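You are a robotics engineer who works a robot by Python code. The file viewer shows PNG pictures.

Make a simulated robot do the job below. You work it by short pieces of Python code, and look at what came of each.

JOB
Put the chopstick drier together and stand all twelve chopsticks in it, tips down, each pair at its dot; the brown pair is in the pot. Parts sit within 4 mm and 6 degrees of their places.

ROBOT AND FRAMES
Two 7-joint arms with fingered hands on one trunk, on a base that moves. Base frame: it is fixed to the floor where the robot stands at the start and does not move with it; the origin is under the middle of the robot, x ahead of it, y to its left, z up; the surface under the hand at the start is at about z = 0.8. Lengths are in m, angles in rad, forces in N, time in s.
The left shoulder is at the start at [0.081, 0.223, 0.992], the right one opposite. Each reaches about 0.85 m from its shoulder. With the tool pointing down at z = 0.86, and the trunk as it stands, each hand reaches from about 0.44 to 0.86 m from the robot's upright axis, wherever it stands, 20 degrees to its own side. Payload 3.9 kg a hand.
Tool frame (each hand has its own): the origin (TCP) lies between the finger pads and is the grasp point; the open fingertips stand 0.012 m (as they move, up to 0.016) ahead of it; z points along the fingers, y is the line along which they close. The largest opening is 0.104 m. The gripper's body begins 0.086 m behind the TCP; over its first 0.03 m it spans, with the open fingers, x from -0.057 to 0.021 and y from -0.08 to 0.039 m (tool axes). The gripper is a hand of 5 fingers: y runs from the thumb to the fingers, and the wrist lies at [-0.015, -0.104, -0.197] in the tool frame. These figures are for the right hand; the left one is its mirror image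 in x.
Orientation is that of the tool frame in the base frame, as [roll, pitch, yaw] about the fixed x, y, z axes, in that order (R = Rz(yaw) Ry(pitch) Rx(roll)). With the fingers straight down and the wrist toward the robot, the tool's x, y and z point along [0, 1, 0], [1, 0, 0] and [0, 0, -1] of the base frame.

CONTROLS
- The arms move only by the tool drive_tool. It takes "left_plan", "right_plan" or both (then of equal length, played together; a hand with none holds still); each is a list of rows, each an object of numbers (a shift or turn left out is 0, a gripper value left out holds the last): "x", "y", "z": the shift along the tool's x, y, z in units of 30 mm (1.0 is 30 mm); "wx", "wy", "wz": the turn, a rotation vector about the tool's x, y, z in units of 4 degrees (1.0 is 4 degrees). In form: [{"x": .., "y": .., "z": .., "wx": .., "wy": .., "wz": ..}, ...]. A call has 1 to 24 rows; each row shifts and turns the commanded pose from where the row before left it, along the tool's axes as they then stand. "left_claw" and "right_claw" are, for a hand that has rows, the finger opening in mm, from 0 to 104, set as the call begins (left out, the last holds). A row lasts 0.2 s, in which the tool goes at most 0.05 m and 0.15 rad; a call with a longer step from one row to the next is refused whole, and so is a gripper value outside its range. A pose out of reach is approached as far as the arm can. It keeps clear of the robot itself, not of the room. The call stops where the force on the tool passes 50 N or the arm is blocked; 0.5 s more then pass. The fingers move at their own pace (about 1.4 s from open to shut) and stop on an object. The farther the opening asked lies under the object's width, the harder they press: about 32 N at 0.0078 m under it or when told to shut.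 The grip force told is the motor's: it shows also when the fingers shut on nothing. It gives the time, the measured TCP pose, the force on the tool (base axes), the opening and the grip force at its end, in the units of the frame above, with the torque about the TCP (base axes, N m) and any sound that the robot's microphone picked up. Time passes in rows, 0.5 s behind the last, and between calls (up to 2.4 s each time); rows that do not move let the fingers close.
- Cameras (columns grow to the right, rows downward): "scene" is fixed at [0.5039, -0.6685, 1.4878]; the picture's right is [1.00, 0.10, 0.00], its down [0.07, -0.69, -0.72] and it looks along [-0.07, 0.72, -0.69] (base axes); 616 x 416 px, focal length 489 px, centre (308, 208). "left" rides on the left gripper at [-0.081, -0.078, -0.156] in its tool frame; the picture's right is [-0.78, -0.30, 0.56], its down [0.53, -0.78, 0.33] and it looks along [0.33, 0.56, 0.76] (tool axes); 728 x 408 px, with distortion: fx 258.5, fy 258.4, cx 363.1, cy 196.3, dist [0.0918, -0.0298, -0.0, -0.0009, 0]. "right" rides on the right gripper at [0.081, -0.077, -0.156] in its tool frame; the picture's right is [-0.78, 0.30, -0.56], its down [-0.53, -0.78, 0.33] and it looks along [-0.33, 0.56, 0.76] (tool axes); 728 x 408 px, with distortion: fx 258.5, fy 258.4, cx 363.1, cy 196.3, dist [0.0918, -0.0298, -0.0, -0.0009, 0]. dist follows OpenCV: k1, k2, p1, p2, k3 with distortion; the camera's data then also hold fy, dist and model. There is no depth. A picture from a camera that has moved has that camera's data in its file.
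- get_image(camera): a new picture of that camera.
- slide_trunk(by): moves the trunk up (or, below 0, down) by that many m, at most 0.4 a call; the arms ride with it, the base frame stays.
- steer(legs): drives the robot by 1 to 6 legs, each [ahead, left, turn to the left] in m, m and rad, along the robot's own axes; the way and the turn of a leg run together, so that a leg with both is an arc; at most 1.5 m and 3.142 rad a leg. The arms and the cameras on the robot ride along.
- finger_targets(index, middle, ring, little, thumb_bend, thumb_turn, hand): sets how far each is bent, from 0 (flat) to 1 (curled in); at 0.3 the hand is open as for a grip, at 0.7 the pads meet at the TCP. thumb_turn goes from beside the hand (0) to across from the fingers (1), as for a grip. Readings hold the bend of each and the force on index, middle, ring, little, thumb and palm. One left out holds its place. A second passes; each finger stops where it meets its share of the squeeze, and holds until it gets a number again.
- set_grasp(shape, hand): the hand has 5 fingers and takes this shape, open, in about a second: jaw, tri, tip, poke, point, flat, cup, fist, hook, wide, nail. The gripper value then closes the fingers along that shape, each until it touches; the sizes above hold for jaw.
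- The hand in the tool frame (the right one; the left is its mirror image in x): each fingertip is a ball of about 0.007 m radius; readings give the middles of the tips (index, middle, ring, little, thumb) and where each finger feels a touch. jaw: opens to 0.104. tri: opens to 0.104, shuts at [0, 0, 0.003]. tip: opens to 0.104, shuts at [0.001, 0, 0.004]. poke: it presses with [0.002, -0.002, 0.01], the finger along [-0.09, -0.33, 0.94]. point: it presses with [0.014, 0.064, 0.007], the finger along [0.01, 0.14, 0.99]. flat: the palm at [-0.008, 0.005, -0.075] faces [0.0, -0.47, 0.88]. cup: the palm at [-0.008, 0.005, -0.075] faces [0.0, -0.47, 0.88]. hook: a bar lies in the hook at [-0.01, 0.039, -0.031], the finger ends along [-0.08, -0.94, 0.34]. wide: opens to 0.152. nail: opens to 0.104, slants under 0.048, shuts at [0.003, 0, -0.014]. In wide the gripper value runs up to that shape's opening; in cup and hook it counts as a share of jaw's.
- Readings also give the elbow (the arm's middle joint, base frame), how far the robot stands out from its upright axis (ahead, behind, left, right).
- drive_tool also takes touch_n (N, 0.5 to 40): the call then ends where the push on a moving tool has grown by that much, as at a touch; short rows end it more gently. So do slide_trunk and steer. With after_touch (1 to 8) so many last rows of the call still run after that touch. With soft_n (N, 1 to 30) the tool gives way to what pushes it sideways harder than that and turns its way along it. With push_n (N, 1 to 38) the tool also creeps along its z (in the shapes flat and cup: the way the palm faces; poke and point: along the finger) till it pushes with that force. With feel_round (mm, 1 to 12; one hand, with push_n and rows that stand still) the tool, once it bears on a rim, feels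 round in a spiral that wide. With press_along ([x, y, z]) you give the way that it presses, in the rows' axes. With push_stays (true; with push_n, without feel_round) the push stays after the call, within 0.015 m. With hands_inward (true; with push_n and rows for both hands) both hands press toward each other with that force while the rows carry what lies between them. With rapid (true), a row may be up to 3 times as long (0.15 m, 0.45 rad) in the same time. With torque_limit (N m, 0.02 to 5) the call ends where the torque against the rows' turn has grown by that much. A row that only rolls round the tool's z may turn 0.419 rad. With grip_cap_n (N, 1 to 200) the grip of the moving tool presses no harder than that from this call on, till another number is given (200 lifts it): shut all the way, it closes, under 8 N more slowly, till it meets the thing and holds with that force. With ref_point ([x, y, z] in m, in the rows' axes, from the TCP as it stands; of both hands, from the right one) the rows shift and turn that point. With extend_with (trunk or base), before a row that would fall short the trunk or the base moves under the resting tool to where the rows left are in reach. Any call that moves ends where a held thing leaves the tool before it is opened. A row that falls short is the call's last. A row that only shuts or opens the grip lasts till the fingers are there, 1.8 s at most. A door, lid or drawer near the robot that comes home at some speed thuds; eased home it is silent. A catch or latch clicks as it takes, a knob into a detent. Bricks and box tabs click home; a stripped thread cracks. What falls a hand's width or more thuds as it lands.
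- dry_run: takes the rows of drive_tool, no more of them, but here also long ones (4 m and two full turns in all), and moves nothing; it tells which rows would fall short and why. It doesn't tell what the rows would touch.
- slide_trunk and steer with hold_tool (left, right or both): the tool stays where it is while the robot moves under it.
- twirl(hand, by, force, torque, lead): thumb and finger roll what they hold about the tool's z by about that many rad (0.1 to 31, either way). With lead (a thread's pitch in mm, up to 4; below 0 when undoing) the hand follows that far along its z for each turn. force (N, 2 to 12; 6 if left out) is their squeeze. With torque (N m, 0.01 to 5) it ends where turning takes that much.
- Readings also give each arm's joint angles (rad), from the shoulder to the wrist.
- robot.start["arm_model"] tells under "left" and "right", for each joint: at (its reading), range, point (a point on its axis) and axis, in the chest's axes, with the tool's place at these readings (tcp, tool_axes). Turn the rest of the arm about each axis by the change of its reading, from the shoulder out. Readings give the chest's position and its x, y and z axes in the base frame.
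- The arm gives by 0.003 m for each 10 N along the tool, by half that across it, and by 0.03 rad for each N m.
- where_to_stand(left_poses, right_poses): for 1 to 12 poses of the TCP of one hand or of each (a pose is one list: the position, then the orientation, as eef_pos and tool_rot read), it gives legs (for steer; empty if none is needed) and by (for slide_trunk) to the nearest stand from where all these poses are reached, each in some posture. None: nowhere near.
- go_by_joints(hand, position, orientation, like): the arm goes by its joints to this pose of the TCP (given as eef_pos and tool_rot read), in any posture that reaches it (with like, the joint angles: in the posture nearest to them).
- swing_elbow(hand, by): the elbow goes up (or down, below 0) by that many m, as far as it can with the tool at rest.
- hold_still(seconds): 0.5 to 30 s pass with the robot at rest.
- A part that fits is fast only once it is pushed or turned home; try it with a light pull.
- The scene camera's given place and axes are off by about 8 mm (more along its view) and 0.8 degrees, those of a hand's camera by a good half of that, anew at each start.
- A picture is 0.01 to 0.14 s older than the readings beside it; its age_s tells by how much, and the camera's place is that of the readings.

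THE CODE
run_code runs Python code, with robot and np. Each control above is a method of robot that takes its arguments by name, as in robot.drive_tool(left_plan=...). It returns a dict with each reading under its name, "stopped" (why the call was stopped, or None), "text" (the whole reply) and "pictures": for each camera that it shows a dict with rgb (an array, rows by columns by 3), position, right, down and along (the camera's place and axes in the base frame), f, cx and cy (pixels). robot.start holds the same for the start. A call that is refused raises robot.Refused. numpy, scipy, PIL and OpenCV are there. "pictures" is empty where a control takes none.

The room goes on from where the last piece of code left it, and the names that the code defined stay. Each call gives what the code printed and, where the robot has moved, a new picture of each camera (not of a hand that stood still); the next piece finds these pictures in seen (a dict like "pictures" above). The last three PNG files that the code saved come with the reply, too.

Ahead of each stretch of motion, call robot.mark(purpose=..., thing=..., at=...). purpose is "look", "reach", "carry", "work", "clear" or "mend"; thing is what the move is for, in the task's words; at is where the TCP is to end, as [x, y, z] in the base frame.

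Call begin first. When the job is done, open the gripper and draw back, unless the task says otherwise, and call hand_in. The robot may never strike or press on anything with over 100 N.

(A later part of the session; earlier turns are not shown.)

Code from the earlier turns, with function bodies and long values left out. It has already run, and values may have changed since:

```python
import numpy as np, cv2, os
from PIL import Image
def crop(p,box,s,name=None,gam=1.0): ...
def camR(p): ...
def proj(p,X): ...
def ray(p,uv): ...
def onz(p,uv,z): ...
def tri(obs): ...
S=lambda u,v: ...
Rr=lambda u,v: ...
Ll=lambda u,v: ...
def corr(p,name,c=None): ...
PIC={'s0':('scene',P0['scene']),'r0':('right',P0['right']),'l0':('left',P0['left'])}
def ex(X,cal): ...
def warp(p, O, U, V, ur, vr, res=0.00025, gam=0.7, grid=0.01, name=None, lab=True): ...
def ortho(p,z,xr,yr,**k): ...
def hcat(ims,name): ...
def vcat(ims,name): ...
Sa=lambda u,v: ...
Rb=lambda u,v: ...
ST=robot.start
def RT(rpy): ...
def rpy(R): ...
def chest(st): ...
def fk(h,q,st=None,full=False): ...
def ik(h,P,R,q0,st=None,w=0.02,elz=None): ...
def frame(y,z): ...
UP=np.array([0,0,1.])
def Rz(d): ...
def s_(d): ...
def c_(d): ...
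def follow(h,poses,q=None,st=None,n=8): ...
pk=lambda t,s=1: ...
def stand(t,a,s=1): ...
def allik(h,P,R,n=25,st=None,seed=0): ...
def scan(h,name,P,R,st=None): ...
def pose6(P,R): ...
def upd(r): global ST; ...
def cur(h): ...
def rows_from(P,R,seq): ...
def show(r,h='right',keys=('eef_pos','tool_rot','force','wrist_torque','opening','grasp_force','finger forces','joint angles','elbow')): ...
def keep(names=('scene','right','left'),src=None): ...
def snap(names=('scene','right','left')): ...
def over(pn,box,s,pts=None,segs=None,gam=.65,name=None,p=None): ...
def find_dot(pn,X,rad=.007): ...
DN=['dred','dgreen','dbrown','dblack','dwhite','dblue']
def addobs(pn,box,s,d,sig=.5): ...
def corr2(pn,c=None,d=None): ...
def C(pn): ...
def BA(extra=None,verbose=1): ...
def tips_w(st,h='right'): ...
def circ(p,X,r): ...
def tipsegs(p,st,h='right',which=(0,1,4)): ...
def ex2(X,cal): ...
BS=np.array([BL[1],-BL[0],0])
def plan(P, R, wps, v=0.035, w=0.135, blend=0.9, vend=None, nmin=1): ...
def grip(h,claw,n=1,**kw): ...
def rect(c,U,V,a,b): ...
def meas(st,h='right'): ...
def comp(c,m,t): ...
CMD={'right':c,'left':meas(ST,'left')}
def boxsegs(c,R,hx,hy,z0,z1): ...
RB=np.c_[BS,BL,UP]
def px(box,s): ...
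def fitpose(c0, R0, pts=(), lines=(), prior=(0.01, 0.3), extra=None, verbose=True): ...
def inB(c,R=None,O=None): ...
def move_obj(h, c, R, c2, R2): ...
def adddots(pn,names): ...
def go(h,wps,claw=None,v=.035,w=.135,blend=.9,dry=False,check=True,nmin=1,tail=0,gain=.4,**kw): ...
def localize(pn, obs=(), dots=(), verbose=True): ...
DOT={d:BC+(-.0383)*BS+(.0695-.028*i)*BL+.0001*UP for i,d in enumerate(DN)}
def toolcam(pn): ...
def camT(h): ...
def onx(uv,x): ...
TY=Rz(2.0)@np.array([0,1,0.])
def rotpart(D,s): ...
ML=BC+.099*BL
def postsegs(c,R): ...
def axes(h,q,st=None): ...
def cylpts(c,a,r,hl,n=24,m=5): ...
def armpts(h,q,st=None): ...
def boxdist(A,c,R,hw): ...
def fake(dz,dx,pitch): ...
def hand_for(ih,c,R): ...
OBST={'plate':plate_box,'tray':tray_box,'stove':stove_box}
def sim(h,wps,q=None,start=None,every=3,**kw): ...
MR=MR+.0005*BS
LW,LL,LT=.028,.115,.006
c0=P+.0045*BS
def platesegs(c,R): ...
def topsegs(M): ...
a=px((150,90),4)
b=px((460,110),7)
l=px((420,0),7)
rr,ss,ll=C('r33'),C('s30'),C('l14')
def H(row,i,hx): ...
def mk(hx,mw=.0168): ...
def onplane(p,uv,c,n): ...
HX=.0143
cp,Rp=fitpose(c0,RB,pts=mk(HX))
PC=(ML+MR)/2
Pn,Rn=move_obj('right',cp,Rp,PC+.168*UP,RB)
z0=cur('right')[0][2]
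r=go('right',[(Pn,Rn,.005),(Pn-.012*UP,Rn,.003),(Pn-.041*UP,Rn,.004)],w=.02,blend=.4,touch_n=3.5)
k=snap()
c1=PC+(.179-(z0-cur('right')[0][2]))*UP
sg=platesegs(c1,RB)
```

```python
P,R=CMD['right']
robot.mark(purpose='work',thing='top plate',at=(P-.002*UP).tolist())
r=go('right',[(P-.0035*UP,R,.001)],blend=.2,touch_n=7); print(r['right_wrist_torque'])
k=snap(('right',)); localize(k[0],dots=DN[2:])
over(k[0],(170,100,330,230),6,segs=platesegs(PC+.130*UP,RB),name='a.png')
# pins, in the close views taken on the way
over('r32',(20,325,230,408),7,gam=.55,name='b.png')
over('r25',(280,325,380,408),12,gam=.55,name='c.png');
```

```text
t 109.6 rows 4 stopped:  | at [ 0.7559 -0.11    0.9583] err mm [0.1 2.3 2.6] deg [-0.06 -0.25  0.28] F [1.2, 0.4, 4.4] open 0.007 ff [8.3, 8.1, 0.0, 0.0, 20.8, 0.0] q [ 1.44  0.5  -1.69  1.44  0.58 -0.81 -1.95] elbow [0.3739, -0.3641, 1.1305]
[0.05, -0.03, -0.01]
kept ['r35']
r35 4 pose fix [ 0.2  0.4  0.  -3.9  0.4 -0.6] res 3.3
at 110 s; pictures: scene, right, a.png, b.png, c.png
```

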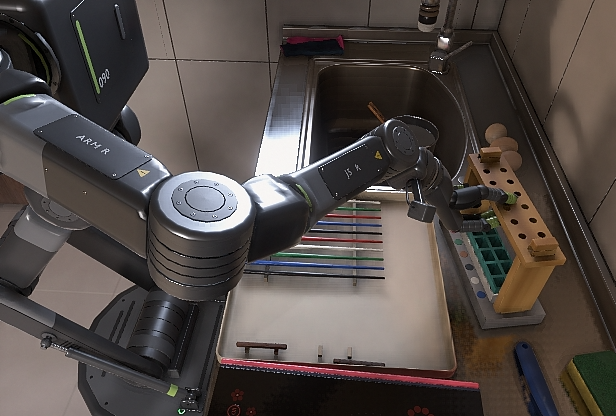

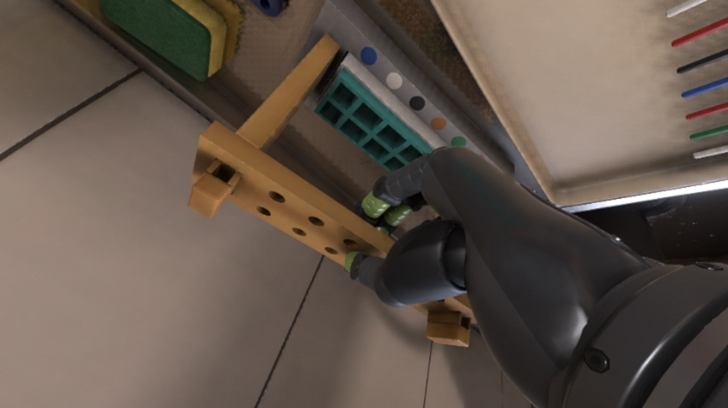

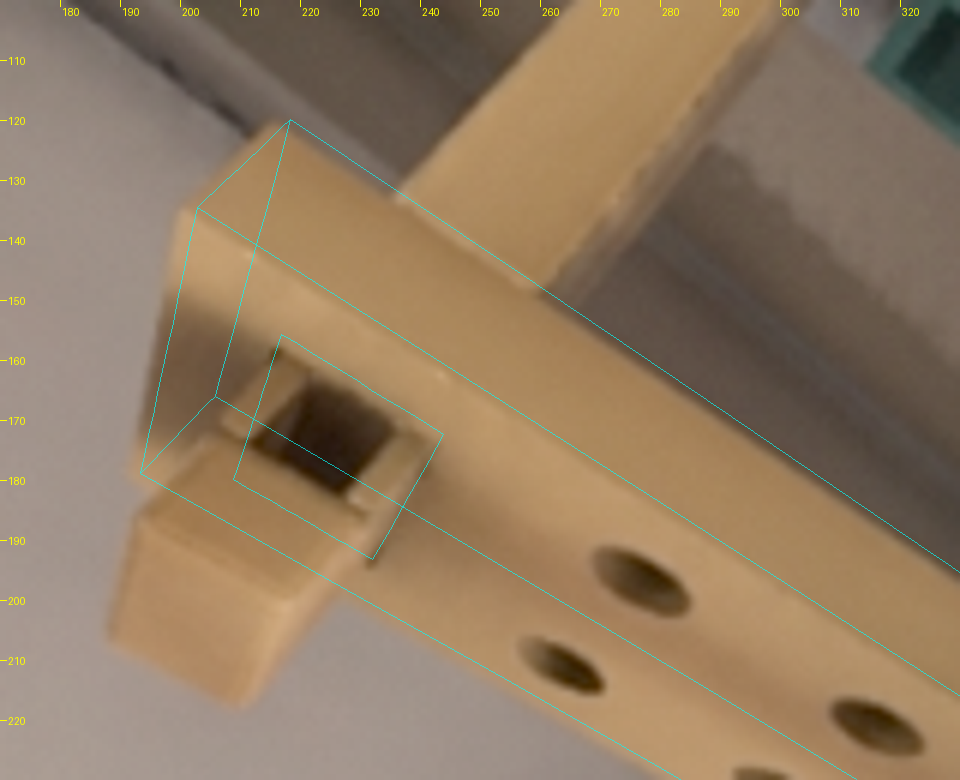

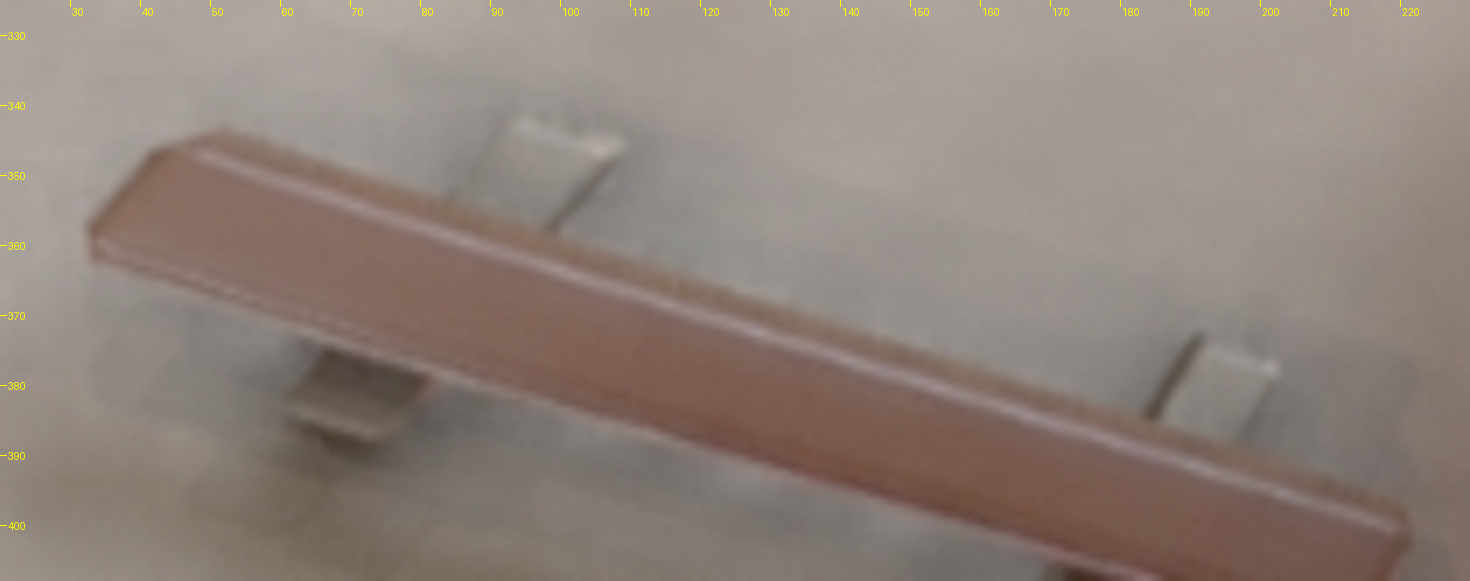

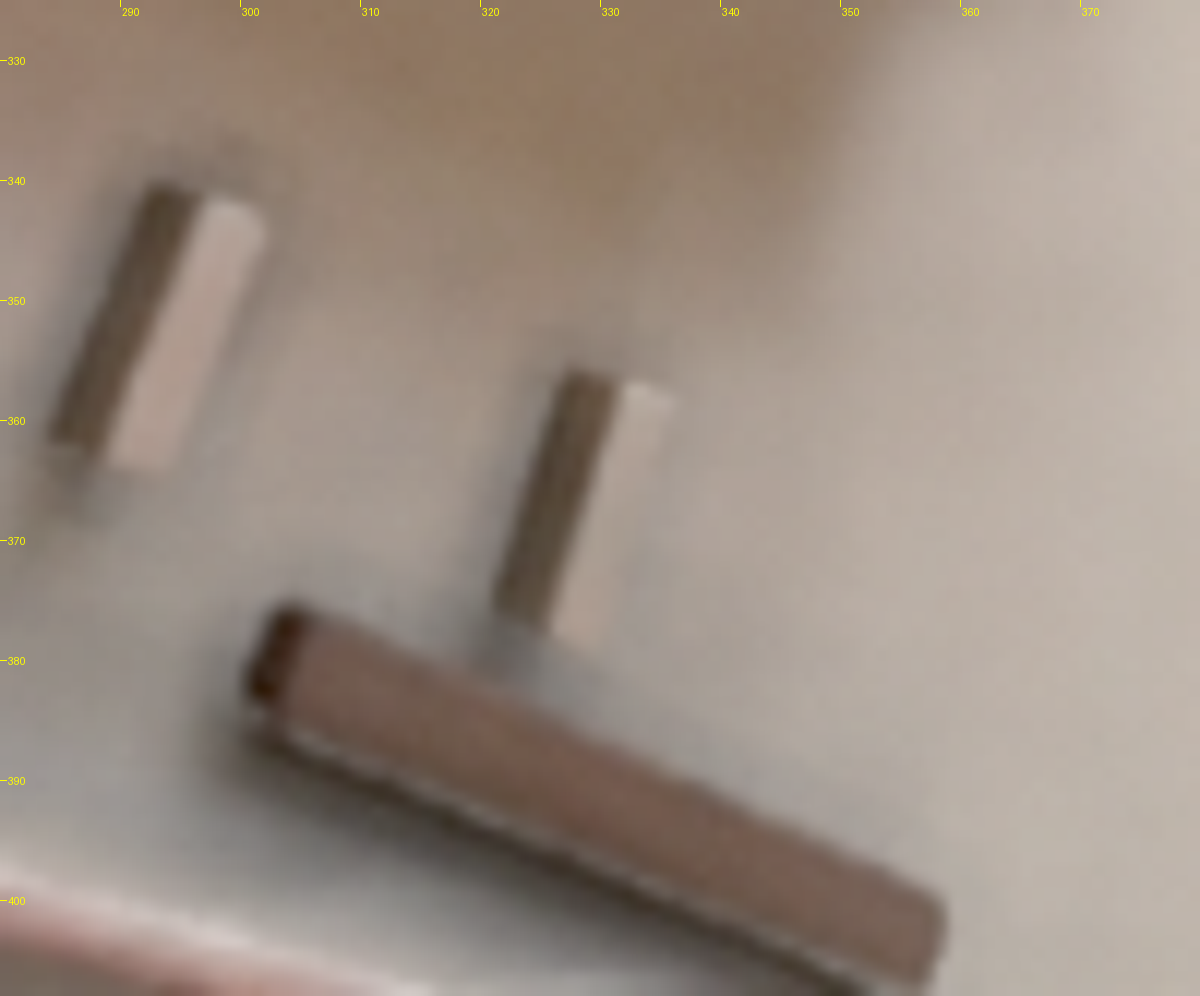

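```python
vcat([ortho(C(n),.8195,(.35,.45),(-.315,-.285),res=.0001,gam=.55,grid=.005) for n in ('r19','r26','r31','r32')],'a.png')
vcat([ortho(C(n),.8135,(.48,.60),(-.335,-.285),res=.00012,gam=.55,grid=.005) for n in ('r19','r25','s30')],'b.png')
print([C(n)['position'] for n in ('r19','r25','r26','r31','r32')])
```

```text
[array([ 0.3323, -0.3462,  0.9903]), array([ 0.3276, -0.3116,  1.0201]), array([ 0.3296, -0.3157,  0.987 ]), array([ 0.3913, -0.2792,  1.0404]), array([ 0.3903, -0.276 ,  0.9941])]
at 110 s; pictures: a.png, b.png
```

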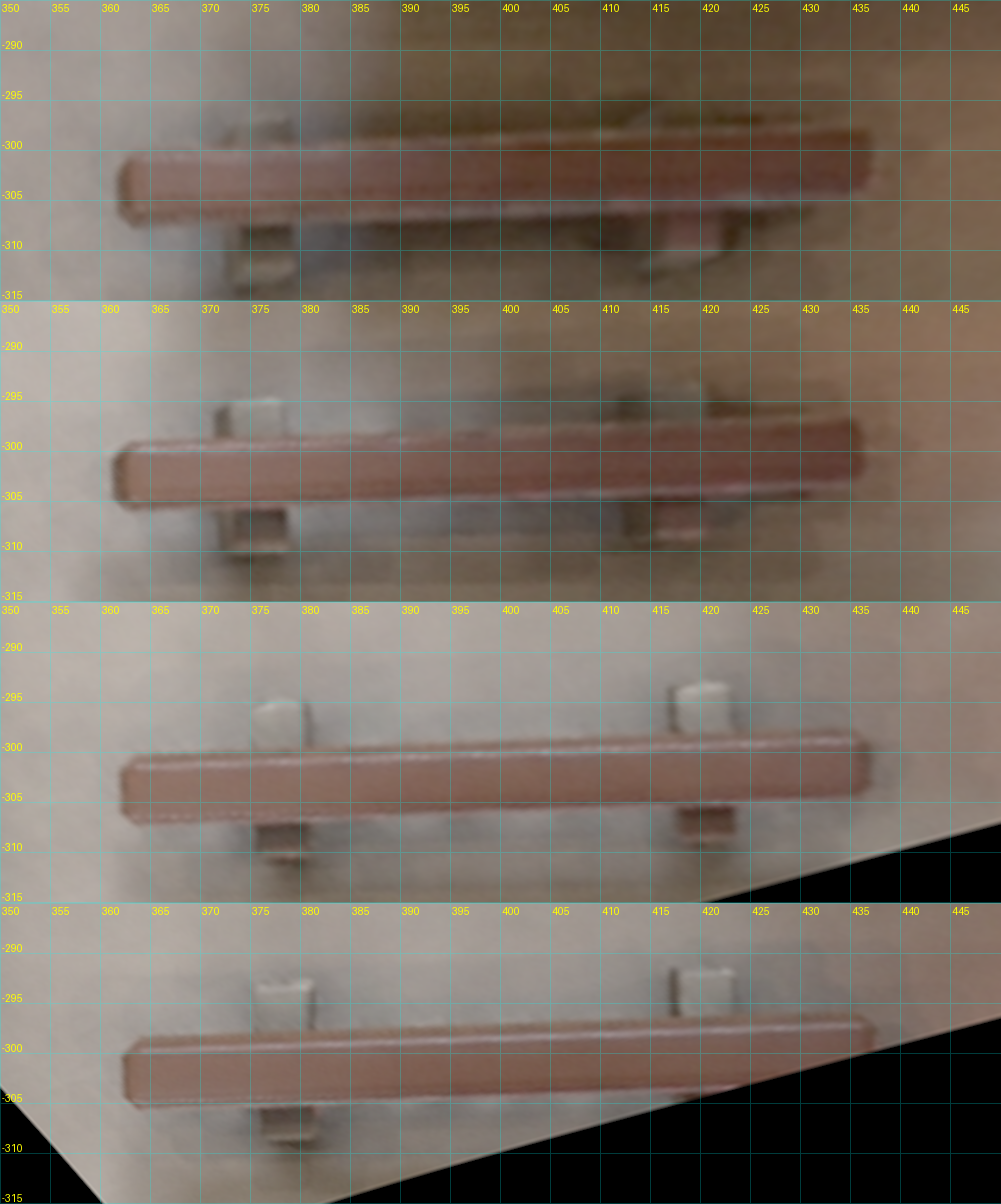

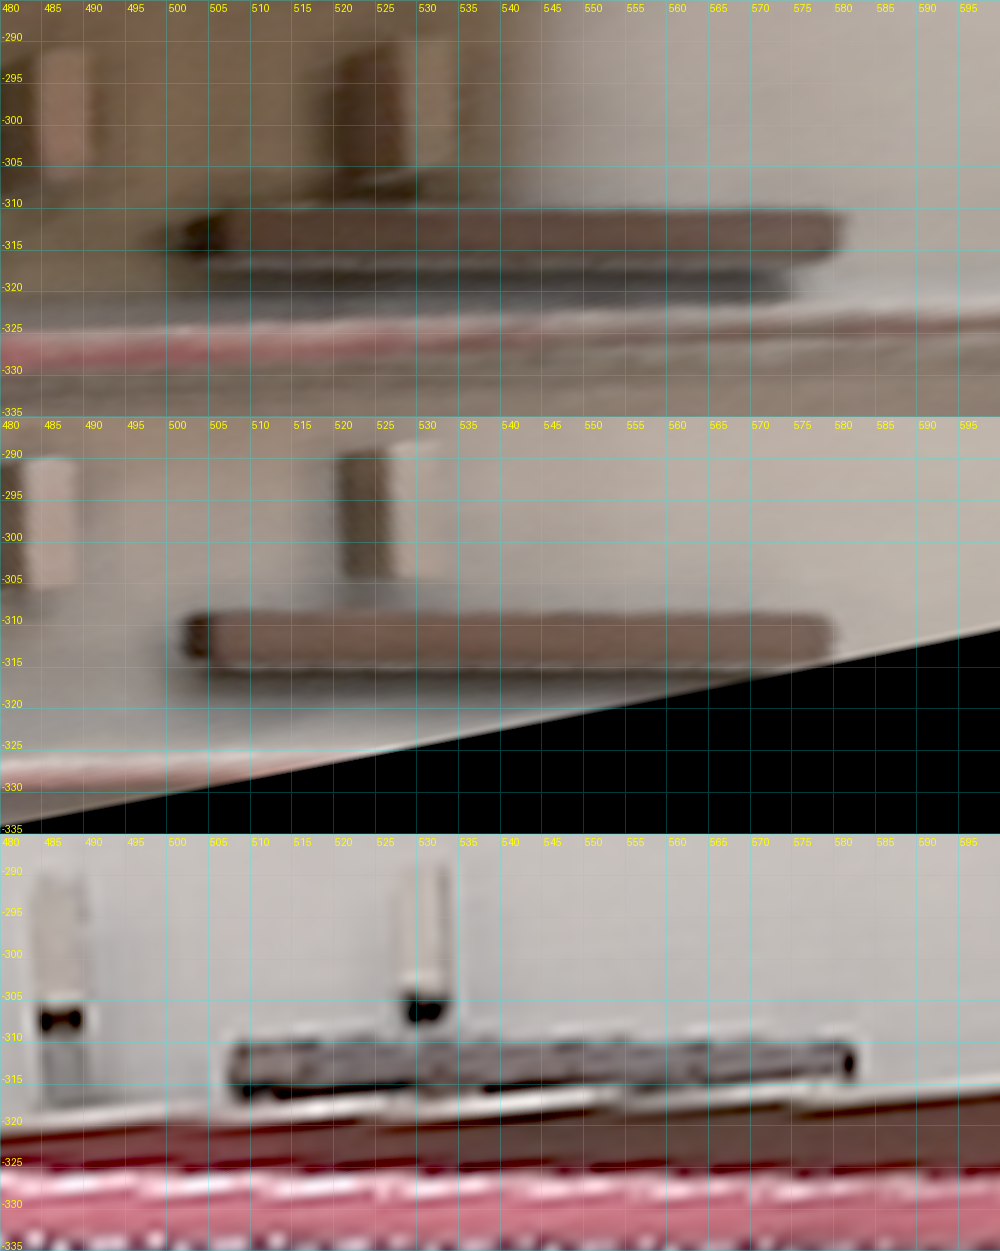

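```python
over('r18',(40,200,300,408),4,gam=.55,name='a.png')
over('r0',(200,150,400,400),4,gam=.55,name='b.png')
over('s30',(195,320,325,416),8,gam=.55,name='c.png');
```

```text
at 110 s; pictures: a.png, b.png, c.png
```

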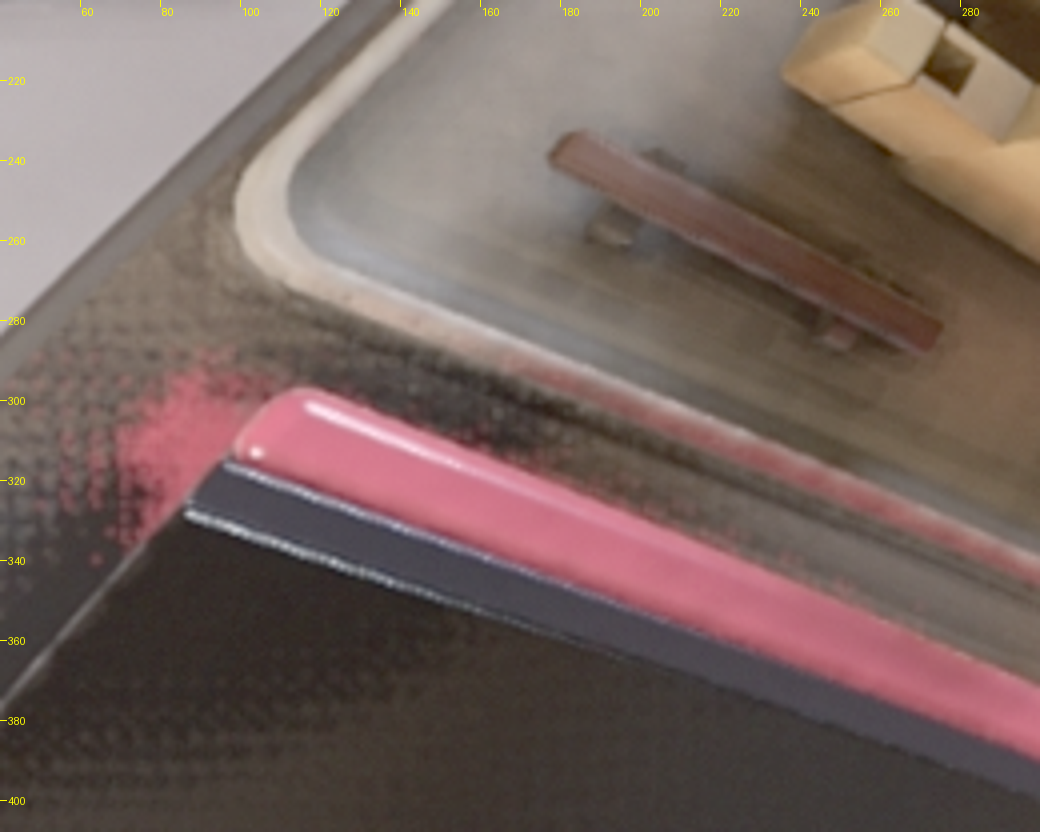

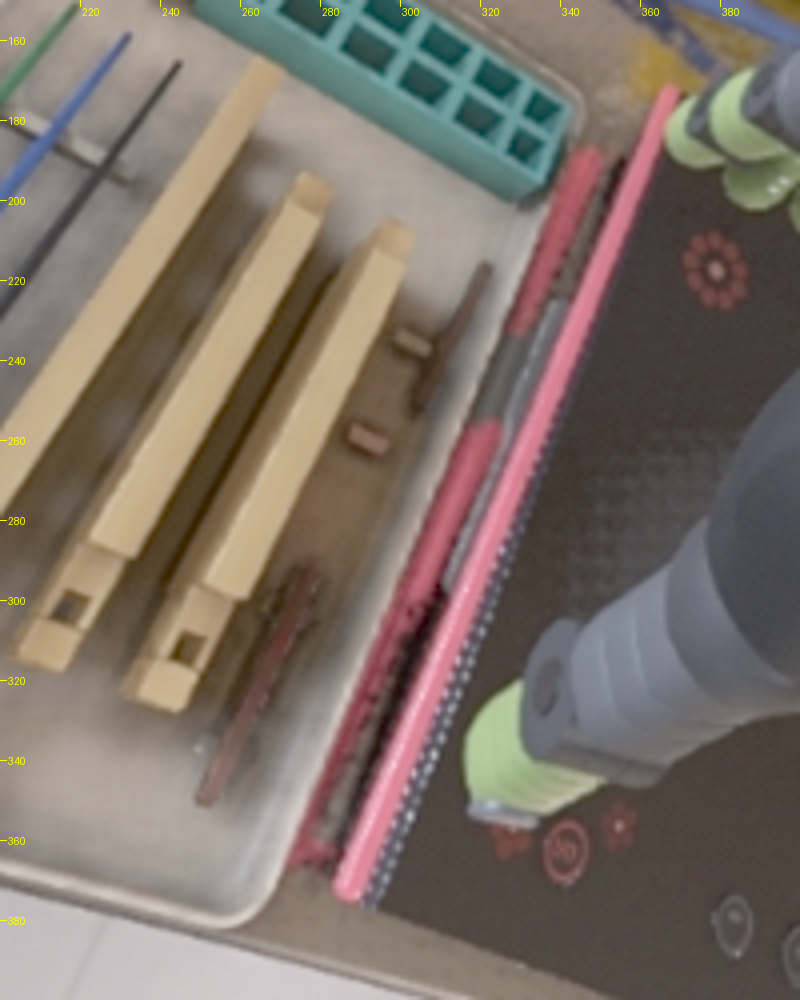

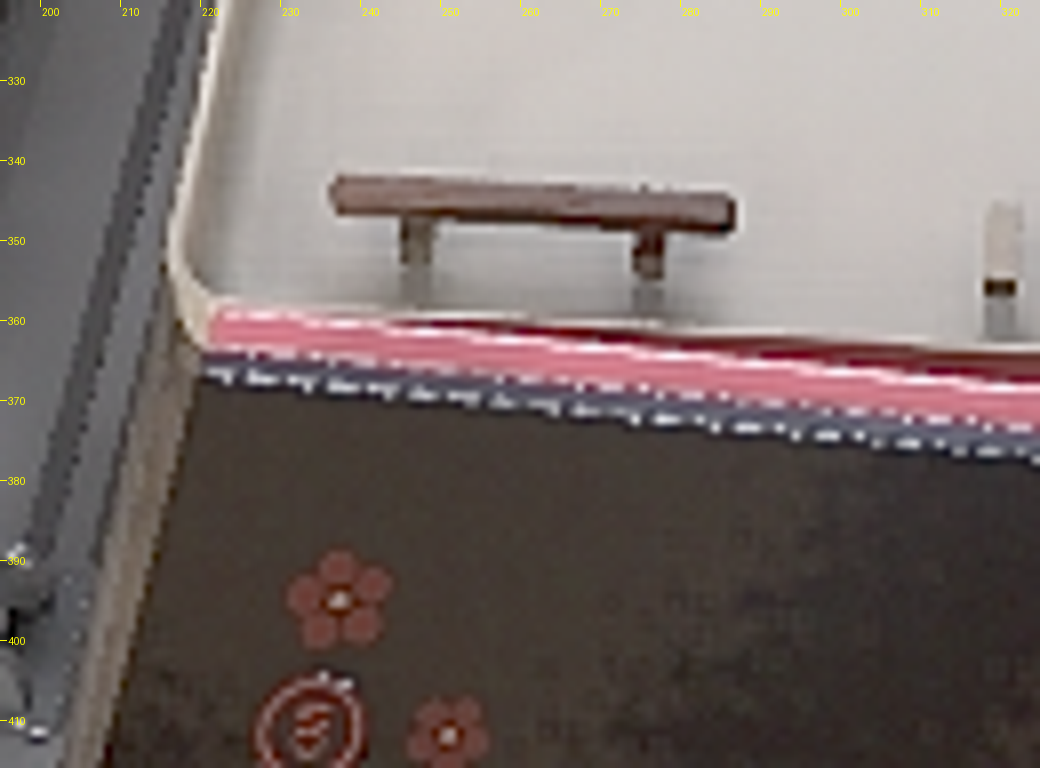

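```python
a=px((40,200),4); b=px((200,150),4); s=px((195,320),8)
print('hob glass corner',*tri([(C('r18'),a(185,514)),(C('r0'),b(368,907)),(C('s30'),s(201,372))]))
print('pink end',*tri([(C('r18'),a(275,412)),(C('r0'),b(345,893)),(C('s30'),s(212,328))]))
for uv in ((289,190),(330,265),(500,345),(800,465),(1030,555)): print('rim',onz(C('r18'),a(*uv),.829))
for uv in ((300,388),(600,508),(1030,683)): print('pink edge',onz(C('r18'),a(*uv),.845))
```

```text
hob glass corner [ 0.3532 -0.3567  0.8501] [-0.1169 -0.7034  1.6577 -0.05    0.3298  0.628 ]
pink end [ 0.3535 -0.3464  0.8486] [-0.0999  0.0547 -0.1436  0.3925  0.9255 -0.2714]
rim [ 0.3399 -0.3246  0.829 ]
rim [ 0.3493 -0.3302  0.829 ]
rim [ 0.3717 -0.3307  0.829 ]
rim [ 0.4207 -0.3288  0.829 ]
rim [ 0.4721 -0.3259  0.829 ]
pink edge [ 0.3542 -0.3435  0.845 ]
pink edge [ 0.3912 -0.3438  0.845 ]
pink edge [ 0.4711 -0.3438  0.845 ]
at 110 s; pictures: none, as the robot has not moved
```

```python
P,R=CMD['right']
robot.mark(purpose='clear',thing='top plate',at=(P-.07*BS).tolist())
r=go('right',[(P+.0025*UP,R,.002)],claw=34,blend=.2,tail=2,check=False)
P,R=CMD['right']
PD1=Rz(1.7)@np.array([1,0,0.]); pin1=np.array([.3993,-.3022,.8163])
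def pkd(d,t): return frame(np.cross(UP,d),s_(t)*d-c_(t)*UP)
R1=pkd(PD1,32); G=pin1-.0325*PD1+.0008*UP-.0035*R1[:,2]
robot.mark(purpose='reach',thing='pin',at=G.tolist())
wps=[(P-.06*BS,R,.025),(np.array([.52,-.21,.99]),rotpart(R1@R.T,.55)@R),(G+.075*UP+.01*TY,R1)]
sim('right',wps+[(G,R1)],w=.145,every=4)
r=go('right',wps,w=.145)
r=upd(robot.set_grasp(shape='tip',hand='right')); print(r['right_fingertips'],r['right_bend'],r['right_opening'])
```

```text
t 110.9 rows 4 stopped:  | at [ 0.7555 -0.1103  0.9581] err mm [-0.3  2.  -0.1] deg [-0.16 -0.03  0.05] F [-0.3, 0.3, 0.3] open 0.0355 ff [0.0, 0.0, 0.0, 0.1, 0.0, 0.1] q [ 1.44  0.5  -1.69  1.44  0.58 -0.82 -1.95] elbow [0.3739, -0.3641, 1.1305]
0 [ 1.44  0.52 -1.69  1.47  0.57 -0.83 -1.94] el [ 0.37 -0.37  1.13] wr [ 0.55 -0.13  1.06] err 0.000
4 [ 1.42  0.74 -1.63  1.87  0.61 -1.01 -1.72] el [ 0.33 -0.43  1.13] wr [ 0.47 -0.16  1.09] err 0.000
8 [ 1.42  1.   -1.48  2.16  0.95 -1.06 -1.4 ] el [ 0.27 -0.49  1.15] wr [ 0.41 -0.22  1.14] err 0.000
12 [ 1.32  1.38 -1.45  2.33  1.25 -0.82 -1.21] el [ 0.16 -0.54  1.16] wr [ 0.35 -0.3   1.14] err 0.000
16 [ 1.19  1.73 -1.67  2.32  1.85 -0.43 -1.61] el [ 0.05 -0.55  1.19] wr [ 0.28 -0.4   1.07] err 0.000
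19 [ 1.13  1.63 -1.85  2.17  2.09 -0.27 -1.97] el [ 0.08 -0.55  1.18] wr [ 0.28 -0.41  1.  ] err 0.000
rows 20 max step 0.20 {'plate': np.float64(0.149), 'tray': np.float64(0.148), 'stove': np.float64(0.081)}
t 115.1 rows 18 stopped:  | at [ 0.3645 -0.2943  0.8961] err mm [-0.1 -1.1  1. ] deg [-0.07 -0.37  0.  ] F [1.0, 0.3, 0.0] open 0.0356 ff [0.1, 0.0, 0.0, 0.1, 0.1, 0.1] q [ 1.06  1.75 -1.55  2.33  1.91 -0.42 -1.64] elbow [0.0455, -0.547, 1.2027]
[[0.0013, 0.0579, 0.0025], [-0.0094, -0.0037, -0.0443], [-0.0247, -0.0071, -0.0551], [-0.0368, -0.0081, -0.062], [-0.0002, -0.0594, 0.0027]] [0.32, 0.91, 0.95, 0.96, 0.33, 0.98] 0.0923
at 116 s; pictures: scene, right
```

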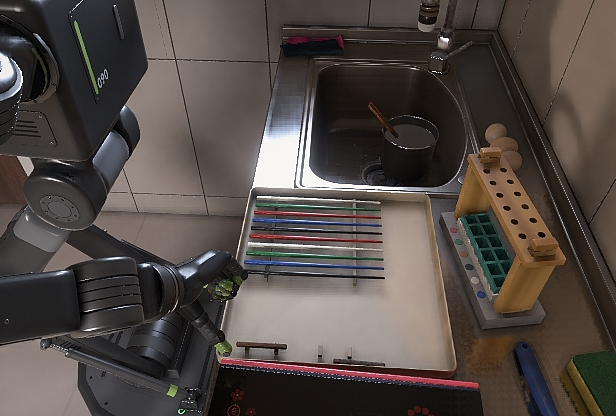

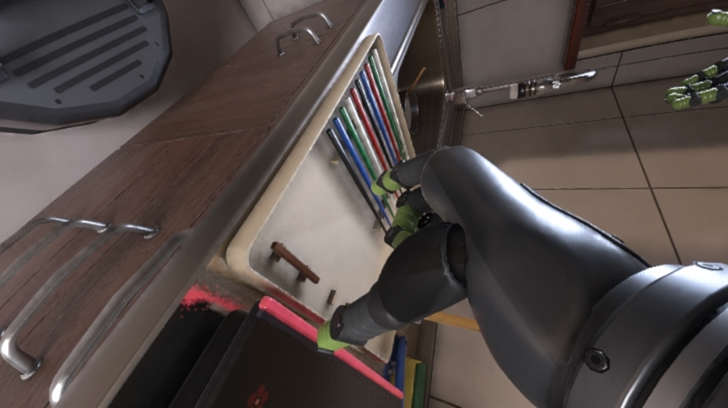

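```python
keep(('scene','right'))
r=go('right',[(G+.055*UP+.004*TY,R1,.005),(G+.02*UP+.001*TY,R1,.008)],claw=15,blend=.5)
print(ST['right_fingertips'],ST['right_bend'])
k=snap(('scene','right'))
def pinsegs(c,R): return boxsegs(c,R,.0375,.0032,-.0032,.0032)
over(k[1],(280,180,440,330),7,segs=pinsegs(pin1,Rz(1.7))+tipsegs(C(k[1]),ST,which=(0,4)),name='a.png');
```

```text
kept ['s32', 'r36']
t 121.2 rows 10 stopped:  | at [ 0.3633 -0.3028  0.8391] err mm [-1.6 -0.6 -1. ] deg [-0.13  0.25  0.2 ] F [-1.5, 0.5, 0.1] open 0.0136 ff [0.0, 0.0, 0.0, 0.1, 0.0, 0.1] q [ 1.    1.66 -1.67  2.22  2.   -0.3  -1.84] elbow [0.073, -0.5486, 1.1858]
[[0.0005, 0.0138, 0.0035], [-0.0085, -0.0041, -0.047], [-0.0247, -0.0071, -0.0551], [-0.0355, -0.0075, -0.0616], [0.0006, -0.0161, 0.0035]] [0.64, 0.93, 0.95, 0.96, 0.66, 1.0]
kept ['s33', 'r37']
at 121 s; pictures: scene, right, a.png
```

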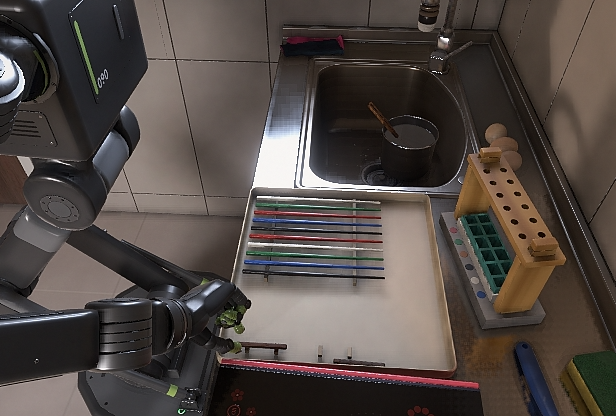

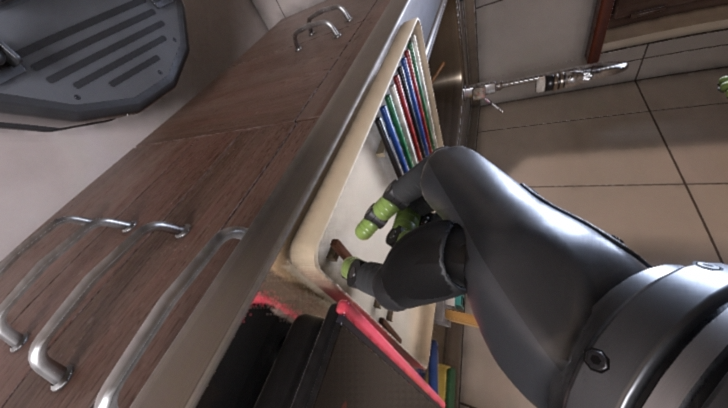

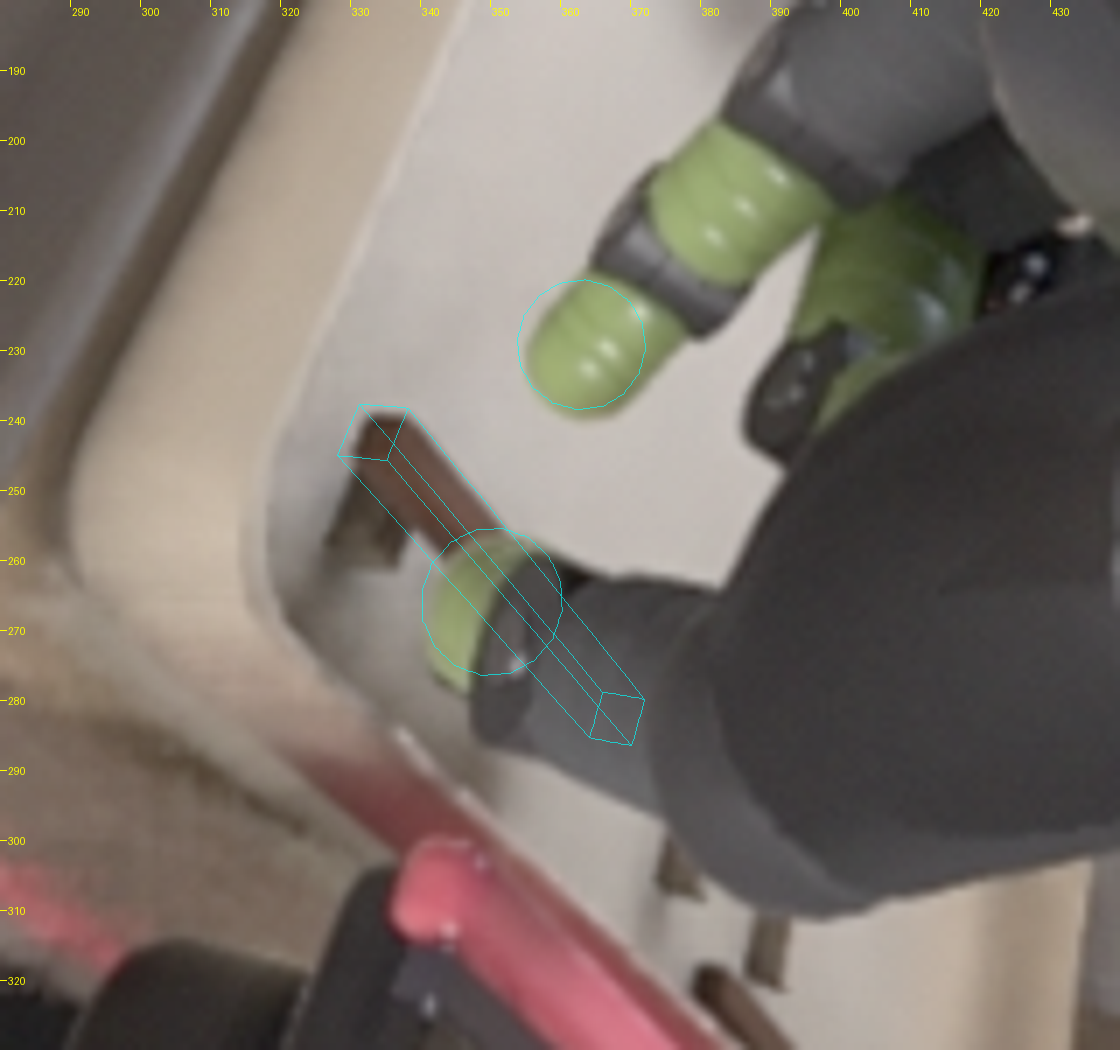

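```python
import inspect
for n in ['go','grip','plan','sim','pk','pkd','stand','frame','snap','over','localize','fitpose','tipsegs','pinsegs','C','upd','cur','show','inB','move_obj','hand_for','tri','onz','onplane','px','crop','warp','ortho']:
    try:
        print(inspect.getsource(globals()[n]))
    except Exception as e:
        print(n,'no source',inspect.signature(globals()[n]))
print(G,R1,CMD['right'])
```

```text
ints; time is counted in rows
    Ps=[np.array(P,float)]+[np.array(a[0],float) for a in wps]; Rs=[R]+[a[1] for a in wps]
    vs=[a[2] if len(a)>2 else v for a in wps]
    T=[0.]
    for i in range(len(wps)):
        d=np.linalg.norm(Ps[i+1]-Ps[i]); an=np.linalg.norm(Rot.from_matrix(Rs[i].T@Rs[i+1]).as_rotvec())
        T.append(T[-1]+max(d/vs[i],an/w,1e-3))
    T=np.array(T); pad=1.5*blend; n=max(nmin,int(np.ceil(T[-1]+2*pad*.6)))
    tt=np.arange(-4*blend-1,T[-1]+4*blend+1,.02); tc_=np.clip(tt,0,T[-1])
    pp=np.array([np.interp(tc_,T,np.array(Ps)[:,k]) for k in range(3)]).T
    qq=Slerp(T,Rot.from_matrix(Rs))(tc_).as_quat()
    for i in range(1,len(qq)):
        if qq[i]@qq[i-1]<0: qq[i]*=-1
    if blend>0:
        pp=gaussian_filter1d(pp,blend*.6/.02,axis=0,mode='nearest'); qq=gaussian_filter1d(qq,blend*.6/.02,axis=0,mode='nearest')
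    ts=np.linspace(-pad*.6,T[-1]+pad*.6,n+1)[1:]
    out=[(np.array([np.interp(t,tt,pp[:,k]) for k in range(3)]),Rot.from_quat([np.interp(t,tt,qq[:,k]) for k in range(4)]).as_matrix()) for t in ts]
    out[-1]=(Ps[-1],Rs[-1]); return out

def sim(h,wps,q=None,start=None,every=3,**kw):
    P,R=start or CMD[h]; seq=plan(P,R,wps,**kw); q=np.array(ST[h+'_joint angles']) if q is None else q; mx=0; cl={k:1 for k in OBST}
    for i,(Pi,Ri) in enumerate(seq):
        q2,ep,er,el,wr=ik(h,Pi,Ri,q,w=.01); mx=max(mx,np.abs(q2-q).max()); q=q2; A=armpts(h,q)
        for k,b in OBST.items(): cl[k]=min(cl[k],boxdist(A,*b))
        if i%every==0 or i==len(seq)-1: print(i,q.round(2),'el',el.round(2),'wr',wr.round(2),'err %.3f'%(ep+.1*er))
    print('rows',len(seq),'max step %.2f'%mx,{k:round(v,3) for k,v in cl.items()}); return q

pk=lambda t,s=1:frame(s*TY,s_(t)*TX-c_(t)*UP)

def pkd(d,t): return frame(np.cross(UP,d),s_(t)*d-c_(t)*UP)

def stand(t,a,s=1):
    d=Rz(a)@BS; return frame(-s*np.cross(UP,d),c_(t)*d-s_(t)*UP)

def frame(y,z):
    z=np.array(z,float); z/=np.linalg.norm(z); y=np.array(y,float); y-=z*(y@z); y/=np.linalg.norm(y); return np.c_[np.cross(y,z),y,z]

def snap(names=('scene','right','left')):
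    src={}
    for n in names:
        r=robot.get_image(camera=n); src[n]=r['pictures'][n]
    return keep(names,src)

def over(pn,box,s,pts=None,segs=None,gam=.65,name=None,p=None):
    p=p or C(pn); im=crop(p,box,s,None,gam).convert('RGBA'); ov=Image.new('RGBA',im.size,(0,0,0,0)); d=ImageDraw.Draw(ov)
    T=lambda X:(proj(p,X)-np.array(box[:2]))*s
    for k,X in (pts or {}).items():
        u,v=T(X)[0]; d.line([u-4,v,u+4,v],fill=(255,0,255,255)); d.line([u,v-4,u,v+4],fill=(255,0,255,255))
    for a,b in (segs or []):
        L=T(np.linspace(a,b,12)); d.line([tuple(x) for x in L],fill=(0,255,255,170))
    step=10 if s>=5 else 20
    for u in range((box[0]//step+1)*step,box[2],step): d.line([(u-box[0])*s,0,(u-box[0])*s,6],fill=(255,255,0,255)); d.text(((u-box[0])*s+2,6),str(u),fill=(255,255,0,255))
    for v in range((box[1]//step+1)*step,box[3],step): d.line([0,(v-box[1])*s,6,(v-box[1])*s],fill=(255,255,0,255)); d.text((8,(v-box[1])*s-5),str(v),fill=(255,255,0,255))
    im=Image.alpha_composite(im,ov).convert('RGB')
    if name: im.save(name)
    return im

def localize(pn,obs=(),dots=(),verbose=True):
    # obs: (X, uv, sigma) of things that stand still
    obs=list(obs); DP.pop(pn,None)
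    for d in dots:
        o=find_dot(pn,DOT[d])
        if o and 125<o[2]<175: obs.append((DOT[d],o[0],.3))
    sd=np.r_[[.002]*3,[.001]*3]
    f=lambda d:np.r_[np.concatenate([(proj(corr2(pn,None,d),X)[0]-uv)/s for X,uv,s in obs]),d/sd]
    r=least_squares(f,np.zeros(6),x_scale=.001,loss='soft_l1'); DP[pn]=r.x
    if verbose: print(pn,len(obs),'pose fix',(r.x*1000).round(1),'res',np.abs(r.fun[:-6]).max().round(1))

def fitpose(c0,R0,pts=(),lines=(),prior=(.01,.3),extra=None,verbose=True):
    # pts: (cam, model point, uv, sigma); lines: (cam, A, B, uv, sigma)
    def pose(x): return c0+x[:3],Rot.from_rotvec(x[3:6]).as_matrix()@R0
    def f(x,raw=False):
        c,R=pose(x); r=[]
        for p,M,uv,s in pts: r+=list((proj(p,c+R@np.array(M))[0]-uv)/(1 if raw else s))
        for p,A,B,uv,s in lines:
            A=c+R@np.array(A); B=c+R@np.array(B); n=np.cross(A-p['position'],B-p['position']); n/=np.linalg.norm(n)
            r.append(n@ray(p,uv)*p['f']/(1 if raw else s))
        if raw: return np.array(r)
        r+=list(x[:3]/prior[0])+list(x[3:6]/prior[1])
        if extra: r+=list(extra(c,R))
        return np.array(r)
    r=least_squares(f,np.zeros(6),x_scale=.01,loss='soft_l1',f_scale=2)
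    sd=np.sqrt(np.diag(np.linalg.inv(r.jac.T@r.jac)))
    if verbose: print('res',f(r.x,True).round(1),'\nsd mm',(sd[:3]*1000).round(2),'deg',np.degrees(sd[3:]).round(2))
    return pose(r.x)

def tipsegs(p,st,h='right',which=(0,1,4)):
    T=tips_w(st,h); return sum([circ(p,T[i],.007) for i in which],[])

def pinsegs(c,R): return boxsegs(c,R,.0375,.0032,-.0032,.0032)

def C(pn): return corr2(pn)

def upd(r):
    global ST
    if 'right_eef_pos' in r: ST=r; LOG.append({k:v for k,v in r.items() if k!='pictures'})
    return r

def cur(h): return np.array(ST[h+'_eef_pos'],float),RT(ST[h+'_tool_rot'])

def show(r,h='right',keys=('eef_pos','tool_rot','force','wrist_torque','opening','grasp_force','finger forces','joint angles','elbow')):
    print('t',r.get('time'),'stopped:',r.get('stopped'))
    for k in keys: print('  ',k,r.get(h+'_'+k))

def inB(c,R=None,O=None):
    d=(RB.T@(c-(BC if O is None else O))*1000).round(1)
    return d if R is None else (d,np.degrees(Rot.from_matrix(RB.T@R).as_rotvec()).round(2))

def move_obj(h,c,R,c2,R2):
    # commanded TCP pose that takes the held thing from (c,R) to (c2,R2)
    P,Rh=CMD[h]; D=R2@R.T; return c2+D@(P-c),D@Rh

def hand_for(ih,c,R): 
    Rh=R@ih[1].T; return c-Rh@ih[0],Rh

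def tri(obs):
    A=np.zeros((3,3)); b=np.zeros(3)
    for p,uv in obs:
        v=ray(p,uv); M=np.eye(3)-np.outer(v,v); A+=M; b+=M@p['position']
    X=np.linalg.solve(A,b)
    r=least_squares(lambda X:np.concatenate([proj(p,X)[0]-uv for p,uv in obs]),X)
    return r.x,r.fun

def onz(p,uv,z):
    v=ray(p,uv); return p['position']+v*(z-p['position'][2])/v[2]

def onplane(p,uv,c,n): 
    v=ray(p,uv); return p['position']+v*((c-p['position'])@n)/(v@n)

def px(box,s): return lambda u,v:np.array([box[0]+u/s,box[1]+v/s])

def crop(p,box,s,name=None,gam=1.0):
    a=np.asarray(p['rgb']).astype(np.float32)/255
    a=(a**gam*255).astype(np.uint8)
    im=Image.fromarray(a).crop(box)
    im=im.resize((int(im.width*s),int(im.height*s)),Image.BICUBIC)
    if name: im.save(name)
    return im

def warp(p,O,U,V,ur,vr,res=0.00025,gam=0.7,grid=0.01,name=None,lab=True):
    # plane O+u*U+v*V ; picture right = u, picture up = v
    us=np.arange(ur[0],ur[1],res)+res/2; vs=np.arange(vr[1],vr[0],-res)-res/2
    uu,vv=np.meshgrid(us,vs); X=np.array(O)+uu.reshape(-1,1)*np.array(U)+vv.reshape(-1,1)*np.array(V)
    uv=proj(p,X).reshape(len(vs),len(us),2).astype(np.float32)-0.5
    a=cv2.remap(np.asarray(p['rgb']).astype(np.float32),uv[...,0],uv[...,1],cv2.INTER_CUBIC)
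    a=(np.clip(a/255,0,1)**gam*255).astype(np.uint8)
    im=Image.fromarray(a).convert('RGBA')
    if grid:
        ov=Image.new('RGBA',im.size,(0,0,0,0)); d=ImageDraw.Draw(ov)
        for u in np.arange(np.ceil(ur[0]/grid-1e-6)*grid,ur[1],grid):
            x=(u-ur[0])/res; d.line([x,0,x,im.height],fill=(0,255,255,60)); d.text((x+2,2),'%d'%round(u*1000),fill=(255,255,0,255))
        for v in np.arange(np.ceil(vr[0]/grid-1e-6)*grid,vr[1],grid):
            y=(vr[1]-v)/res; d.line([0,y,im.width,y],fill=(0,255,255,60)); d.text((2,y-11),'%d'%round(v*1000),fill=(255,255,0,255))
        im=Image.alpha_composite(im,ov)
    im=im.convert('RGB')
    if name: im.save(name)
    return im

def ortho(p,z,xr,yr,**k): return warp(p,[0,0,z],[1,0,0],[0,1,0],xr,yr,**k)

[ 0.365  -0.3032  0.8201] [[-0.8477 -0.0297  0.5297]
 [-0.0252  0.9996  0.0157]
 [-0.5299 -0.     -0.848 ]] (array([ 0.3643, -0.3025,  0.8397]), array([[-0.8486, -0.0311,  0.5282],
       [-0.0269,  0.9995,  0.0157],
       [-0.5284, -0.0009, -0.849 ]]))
at 121 s; pictures: none, as the robot has not moved
```

```python
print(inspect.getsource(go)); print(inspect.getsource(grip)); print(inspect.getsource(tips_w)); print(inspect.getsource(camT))
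print({k:v for k,v in ST.items() if k.startswith('right')})
print(OBST)
ks=snap(); print(ks)
Image.fromarray(PIC[ks[1]]['rgb']).resize((1456,816)).save('a.png')
Image.fromarray(PIC[ks[0]]['rgb']).resize((1232,832)).save('b.png')
Image.fromarray(PIC[ks[2]]['rgb']).resize((1456,816)).save('c.png')
```

```text
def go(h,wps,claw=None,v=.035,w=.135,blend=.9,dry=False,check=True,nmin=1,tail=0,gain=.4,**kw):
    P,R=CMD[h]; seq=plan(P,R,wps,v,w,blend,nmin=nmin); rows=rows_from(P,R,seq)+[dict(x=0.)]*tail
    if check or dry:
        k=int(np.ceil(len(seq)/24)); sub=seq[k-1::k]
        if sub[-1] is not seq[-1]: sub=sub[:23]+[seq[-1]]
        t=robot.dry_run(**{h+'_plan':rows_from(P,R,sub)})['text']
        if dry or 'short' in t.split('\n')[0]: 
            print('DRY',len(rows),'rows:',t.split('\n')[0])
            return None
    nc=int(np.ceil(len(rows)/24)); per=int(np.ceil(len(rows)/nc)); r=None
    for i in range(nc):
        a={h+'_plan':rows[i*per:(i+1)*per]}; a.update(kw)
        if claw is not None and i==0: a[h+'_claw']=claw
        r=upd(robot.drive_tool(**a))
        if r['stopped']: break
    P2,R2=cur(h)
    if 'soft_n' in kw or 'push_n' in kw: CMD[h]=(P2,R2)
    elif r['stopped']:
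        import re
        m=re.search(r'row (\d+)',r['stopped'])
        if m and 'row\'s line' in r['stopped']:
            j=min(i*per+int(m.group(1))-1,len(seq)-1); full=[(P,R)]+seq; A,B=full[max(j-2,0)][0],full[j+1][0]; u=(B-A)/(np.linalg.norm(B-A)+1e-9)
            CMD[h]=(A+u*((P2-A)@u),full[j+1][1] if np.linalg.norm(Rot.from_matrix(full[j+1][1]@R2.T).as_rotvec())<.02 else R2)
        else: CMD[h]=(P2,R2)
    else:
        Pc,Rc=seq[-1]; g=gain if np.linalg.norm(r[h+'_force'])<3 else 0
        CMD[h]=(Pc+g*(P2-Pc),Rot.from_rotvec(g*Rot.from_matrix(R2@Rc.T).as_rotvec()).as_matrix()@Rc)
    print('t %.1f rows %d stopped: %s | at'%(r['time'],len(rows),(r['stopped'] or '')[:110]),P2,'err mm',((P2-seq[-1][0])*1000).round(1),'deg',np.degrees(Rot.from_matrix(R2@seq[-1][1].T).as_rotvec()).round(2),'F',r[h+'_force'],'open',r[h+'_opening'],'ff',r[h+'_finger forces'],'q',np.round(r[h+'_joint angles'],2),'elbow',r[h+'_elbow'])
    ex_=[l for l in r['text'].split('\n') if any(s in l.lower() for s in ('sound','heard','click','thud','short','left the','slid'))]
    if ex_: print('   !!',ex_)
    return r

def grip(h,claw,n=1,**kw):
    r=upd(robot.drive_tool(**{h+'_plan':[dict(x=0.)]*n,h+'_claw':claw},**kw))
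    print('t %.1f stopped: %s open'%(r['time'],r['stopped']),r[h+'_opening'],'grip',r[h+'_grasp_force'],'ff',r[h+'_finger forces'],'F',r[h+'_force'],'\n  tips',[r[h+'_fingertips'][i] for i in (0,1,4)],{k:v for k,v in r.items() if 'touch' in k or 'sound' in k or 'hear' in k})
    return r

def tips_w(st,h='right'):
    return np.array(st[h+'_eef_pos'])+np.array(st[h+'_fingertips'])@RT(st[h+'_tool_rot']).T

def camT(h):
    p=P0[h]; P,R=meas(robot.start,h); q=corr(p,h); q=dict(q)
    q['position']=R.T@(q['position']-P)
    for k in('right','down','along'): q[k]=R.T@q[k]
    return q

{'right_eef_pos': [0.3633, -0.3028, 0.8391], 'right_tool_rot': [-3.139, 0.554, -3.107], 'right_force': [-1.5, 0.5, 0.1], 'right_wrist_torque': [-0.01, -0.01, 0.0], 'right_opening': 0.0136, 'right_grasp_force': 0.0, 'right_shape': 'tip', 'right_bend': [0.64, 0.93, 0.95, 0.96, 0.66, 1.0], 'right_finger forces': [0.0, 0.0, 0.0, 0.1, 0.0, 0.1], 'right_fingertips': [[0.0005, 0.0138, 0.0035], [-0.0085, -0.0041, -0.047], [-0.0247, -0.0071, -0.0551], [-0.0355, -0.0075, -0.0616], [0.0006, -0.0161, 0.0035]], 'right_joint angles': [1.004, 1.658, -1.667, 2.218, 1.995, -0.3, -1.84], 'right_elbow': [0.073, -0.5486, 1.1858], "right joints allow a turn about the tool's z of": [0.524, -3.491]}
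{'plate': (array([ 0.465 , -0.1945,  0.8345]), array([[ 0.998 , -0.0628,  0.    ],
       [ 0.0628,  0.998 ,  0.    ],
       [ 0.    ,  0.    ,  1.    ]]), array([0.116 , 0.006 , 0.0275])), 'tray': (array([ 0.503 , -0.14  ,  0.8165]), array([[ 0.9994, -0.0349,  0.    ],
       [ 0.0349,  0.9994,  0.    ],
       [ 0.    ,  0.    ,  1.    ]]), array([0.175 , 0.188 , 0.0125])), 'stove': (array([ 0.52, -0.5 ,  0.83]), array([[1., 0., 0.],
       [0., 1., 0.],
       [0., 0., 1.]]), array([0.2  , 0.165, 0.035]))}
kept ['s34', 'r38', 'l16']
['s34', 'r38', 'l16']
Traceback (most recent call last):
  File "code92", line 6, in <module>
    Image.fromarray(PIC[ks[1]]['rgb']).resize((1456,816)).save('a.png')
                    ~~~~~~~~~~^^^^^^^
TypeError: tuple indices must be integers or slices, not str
at 121 s; pictures: none, as the robot has not moved
```

```python
def full(k,name,s=2,gam=.75): 
    p=C(k); h,w=p['rgb'].shape[:2]; return crop(p,(0,0,w,h),s,name,gam)
full('r38','a.png'); full('s34','b.png'); full('l16','c.png')
```

```text
at 121 s; pictures: a.png, b.png, c.png
```

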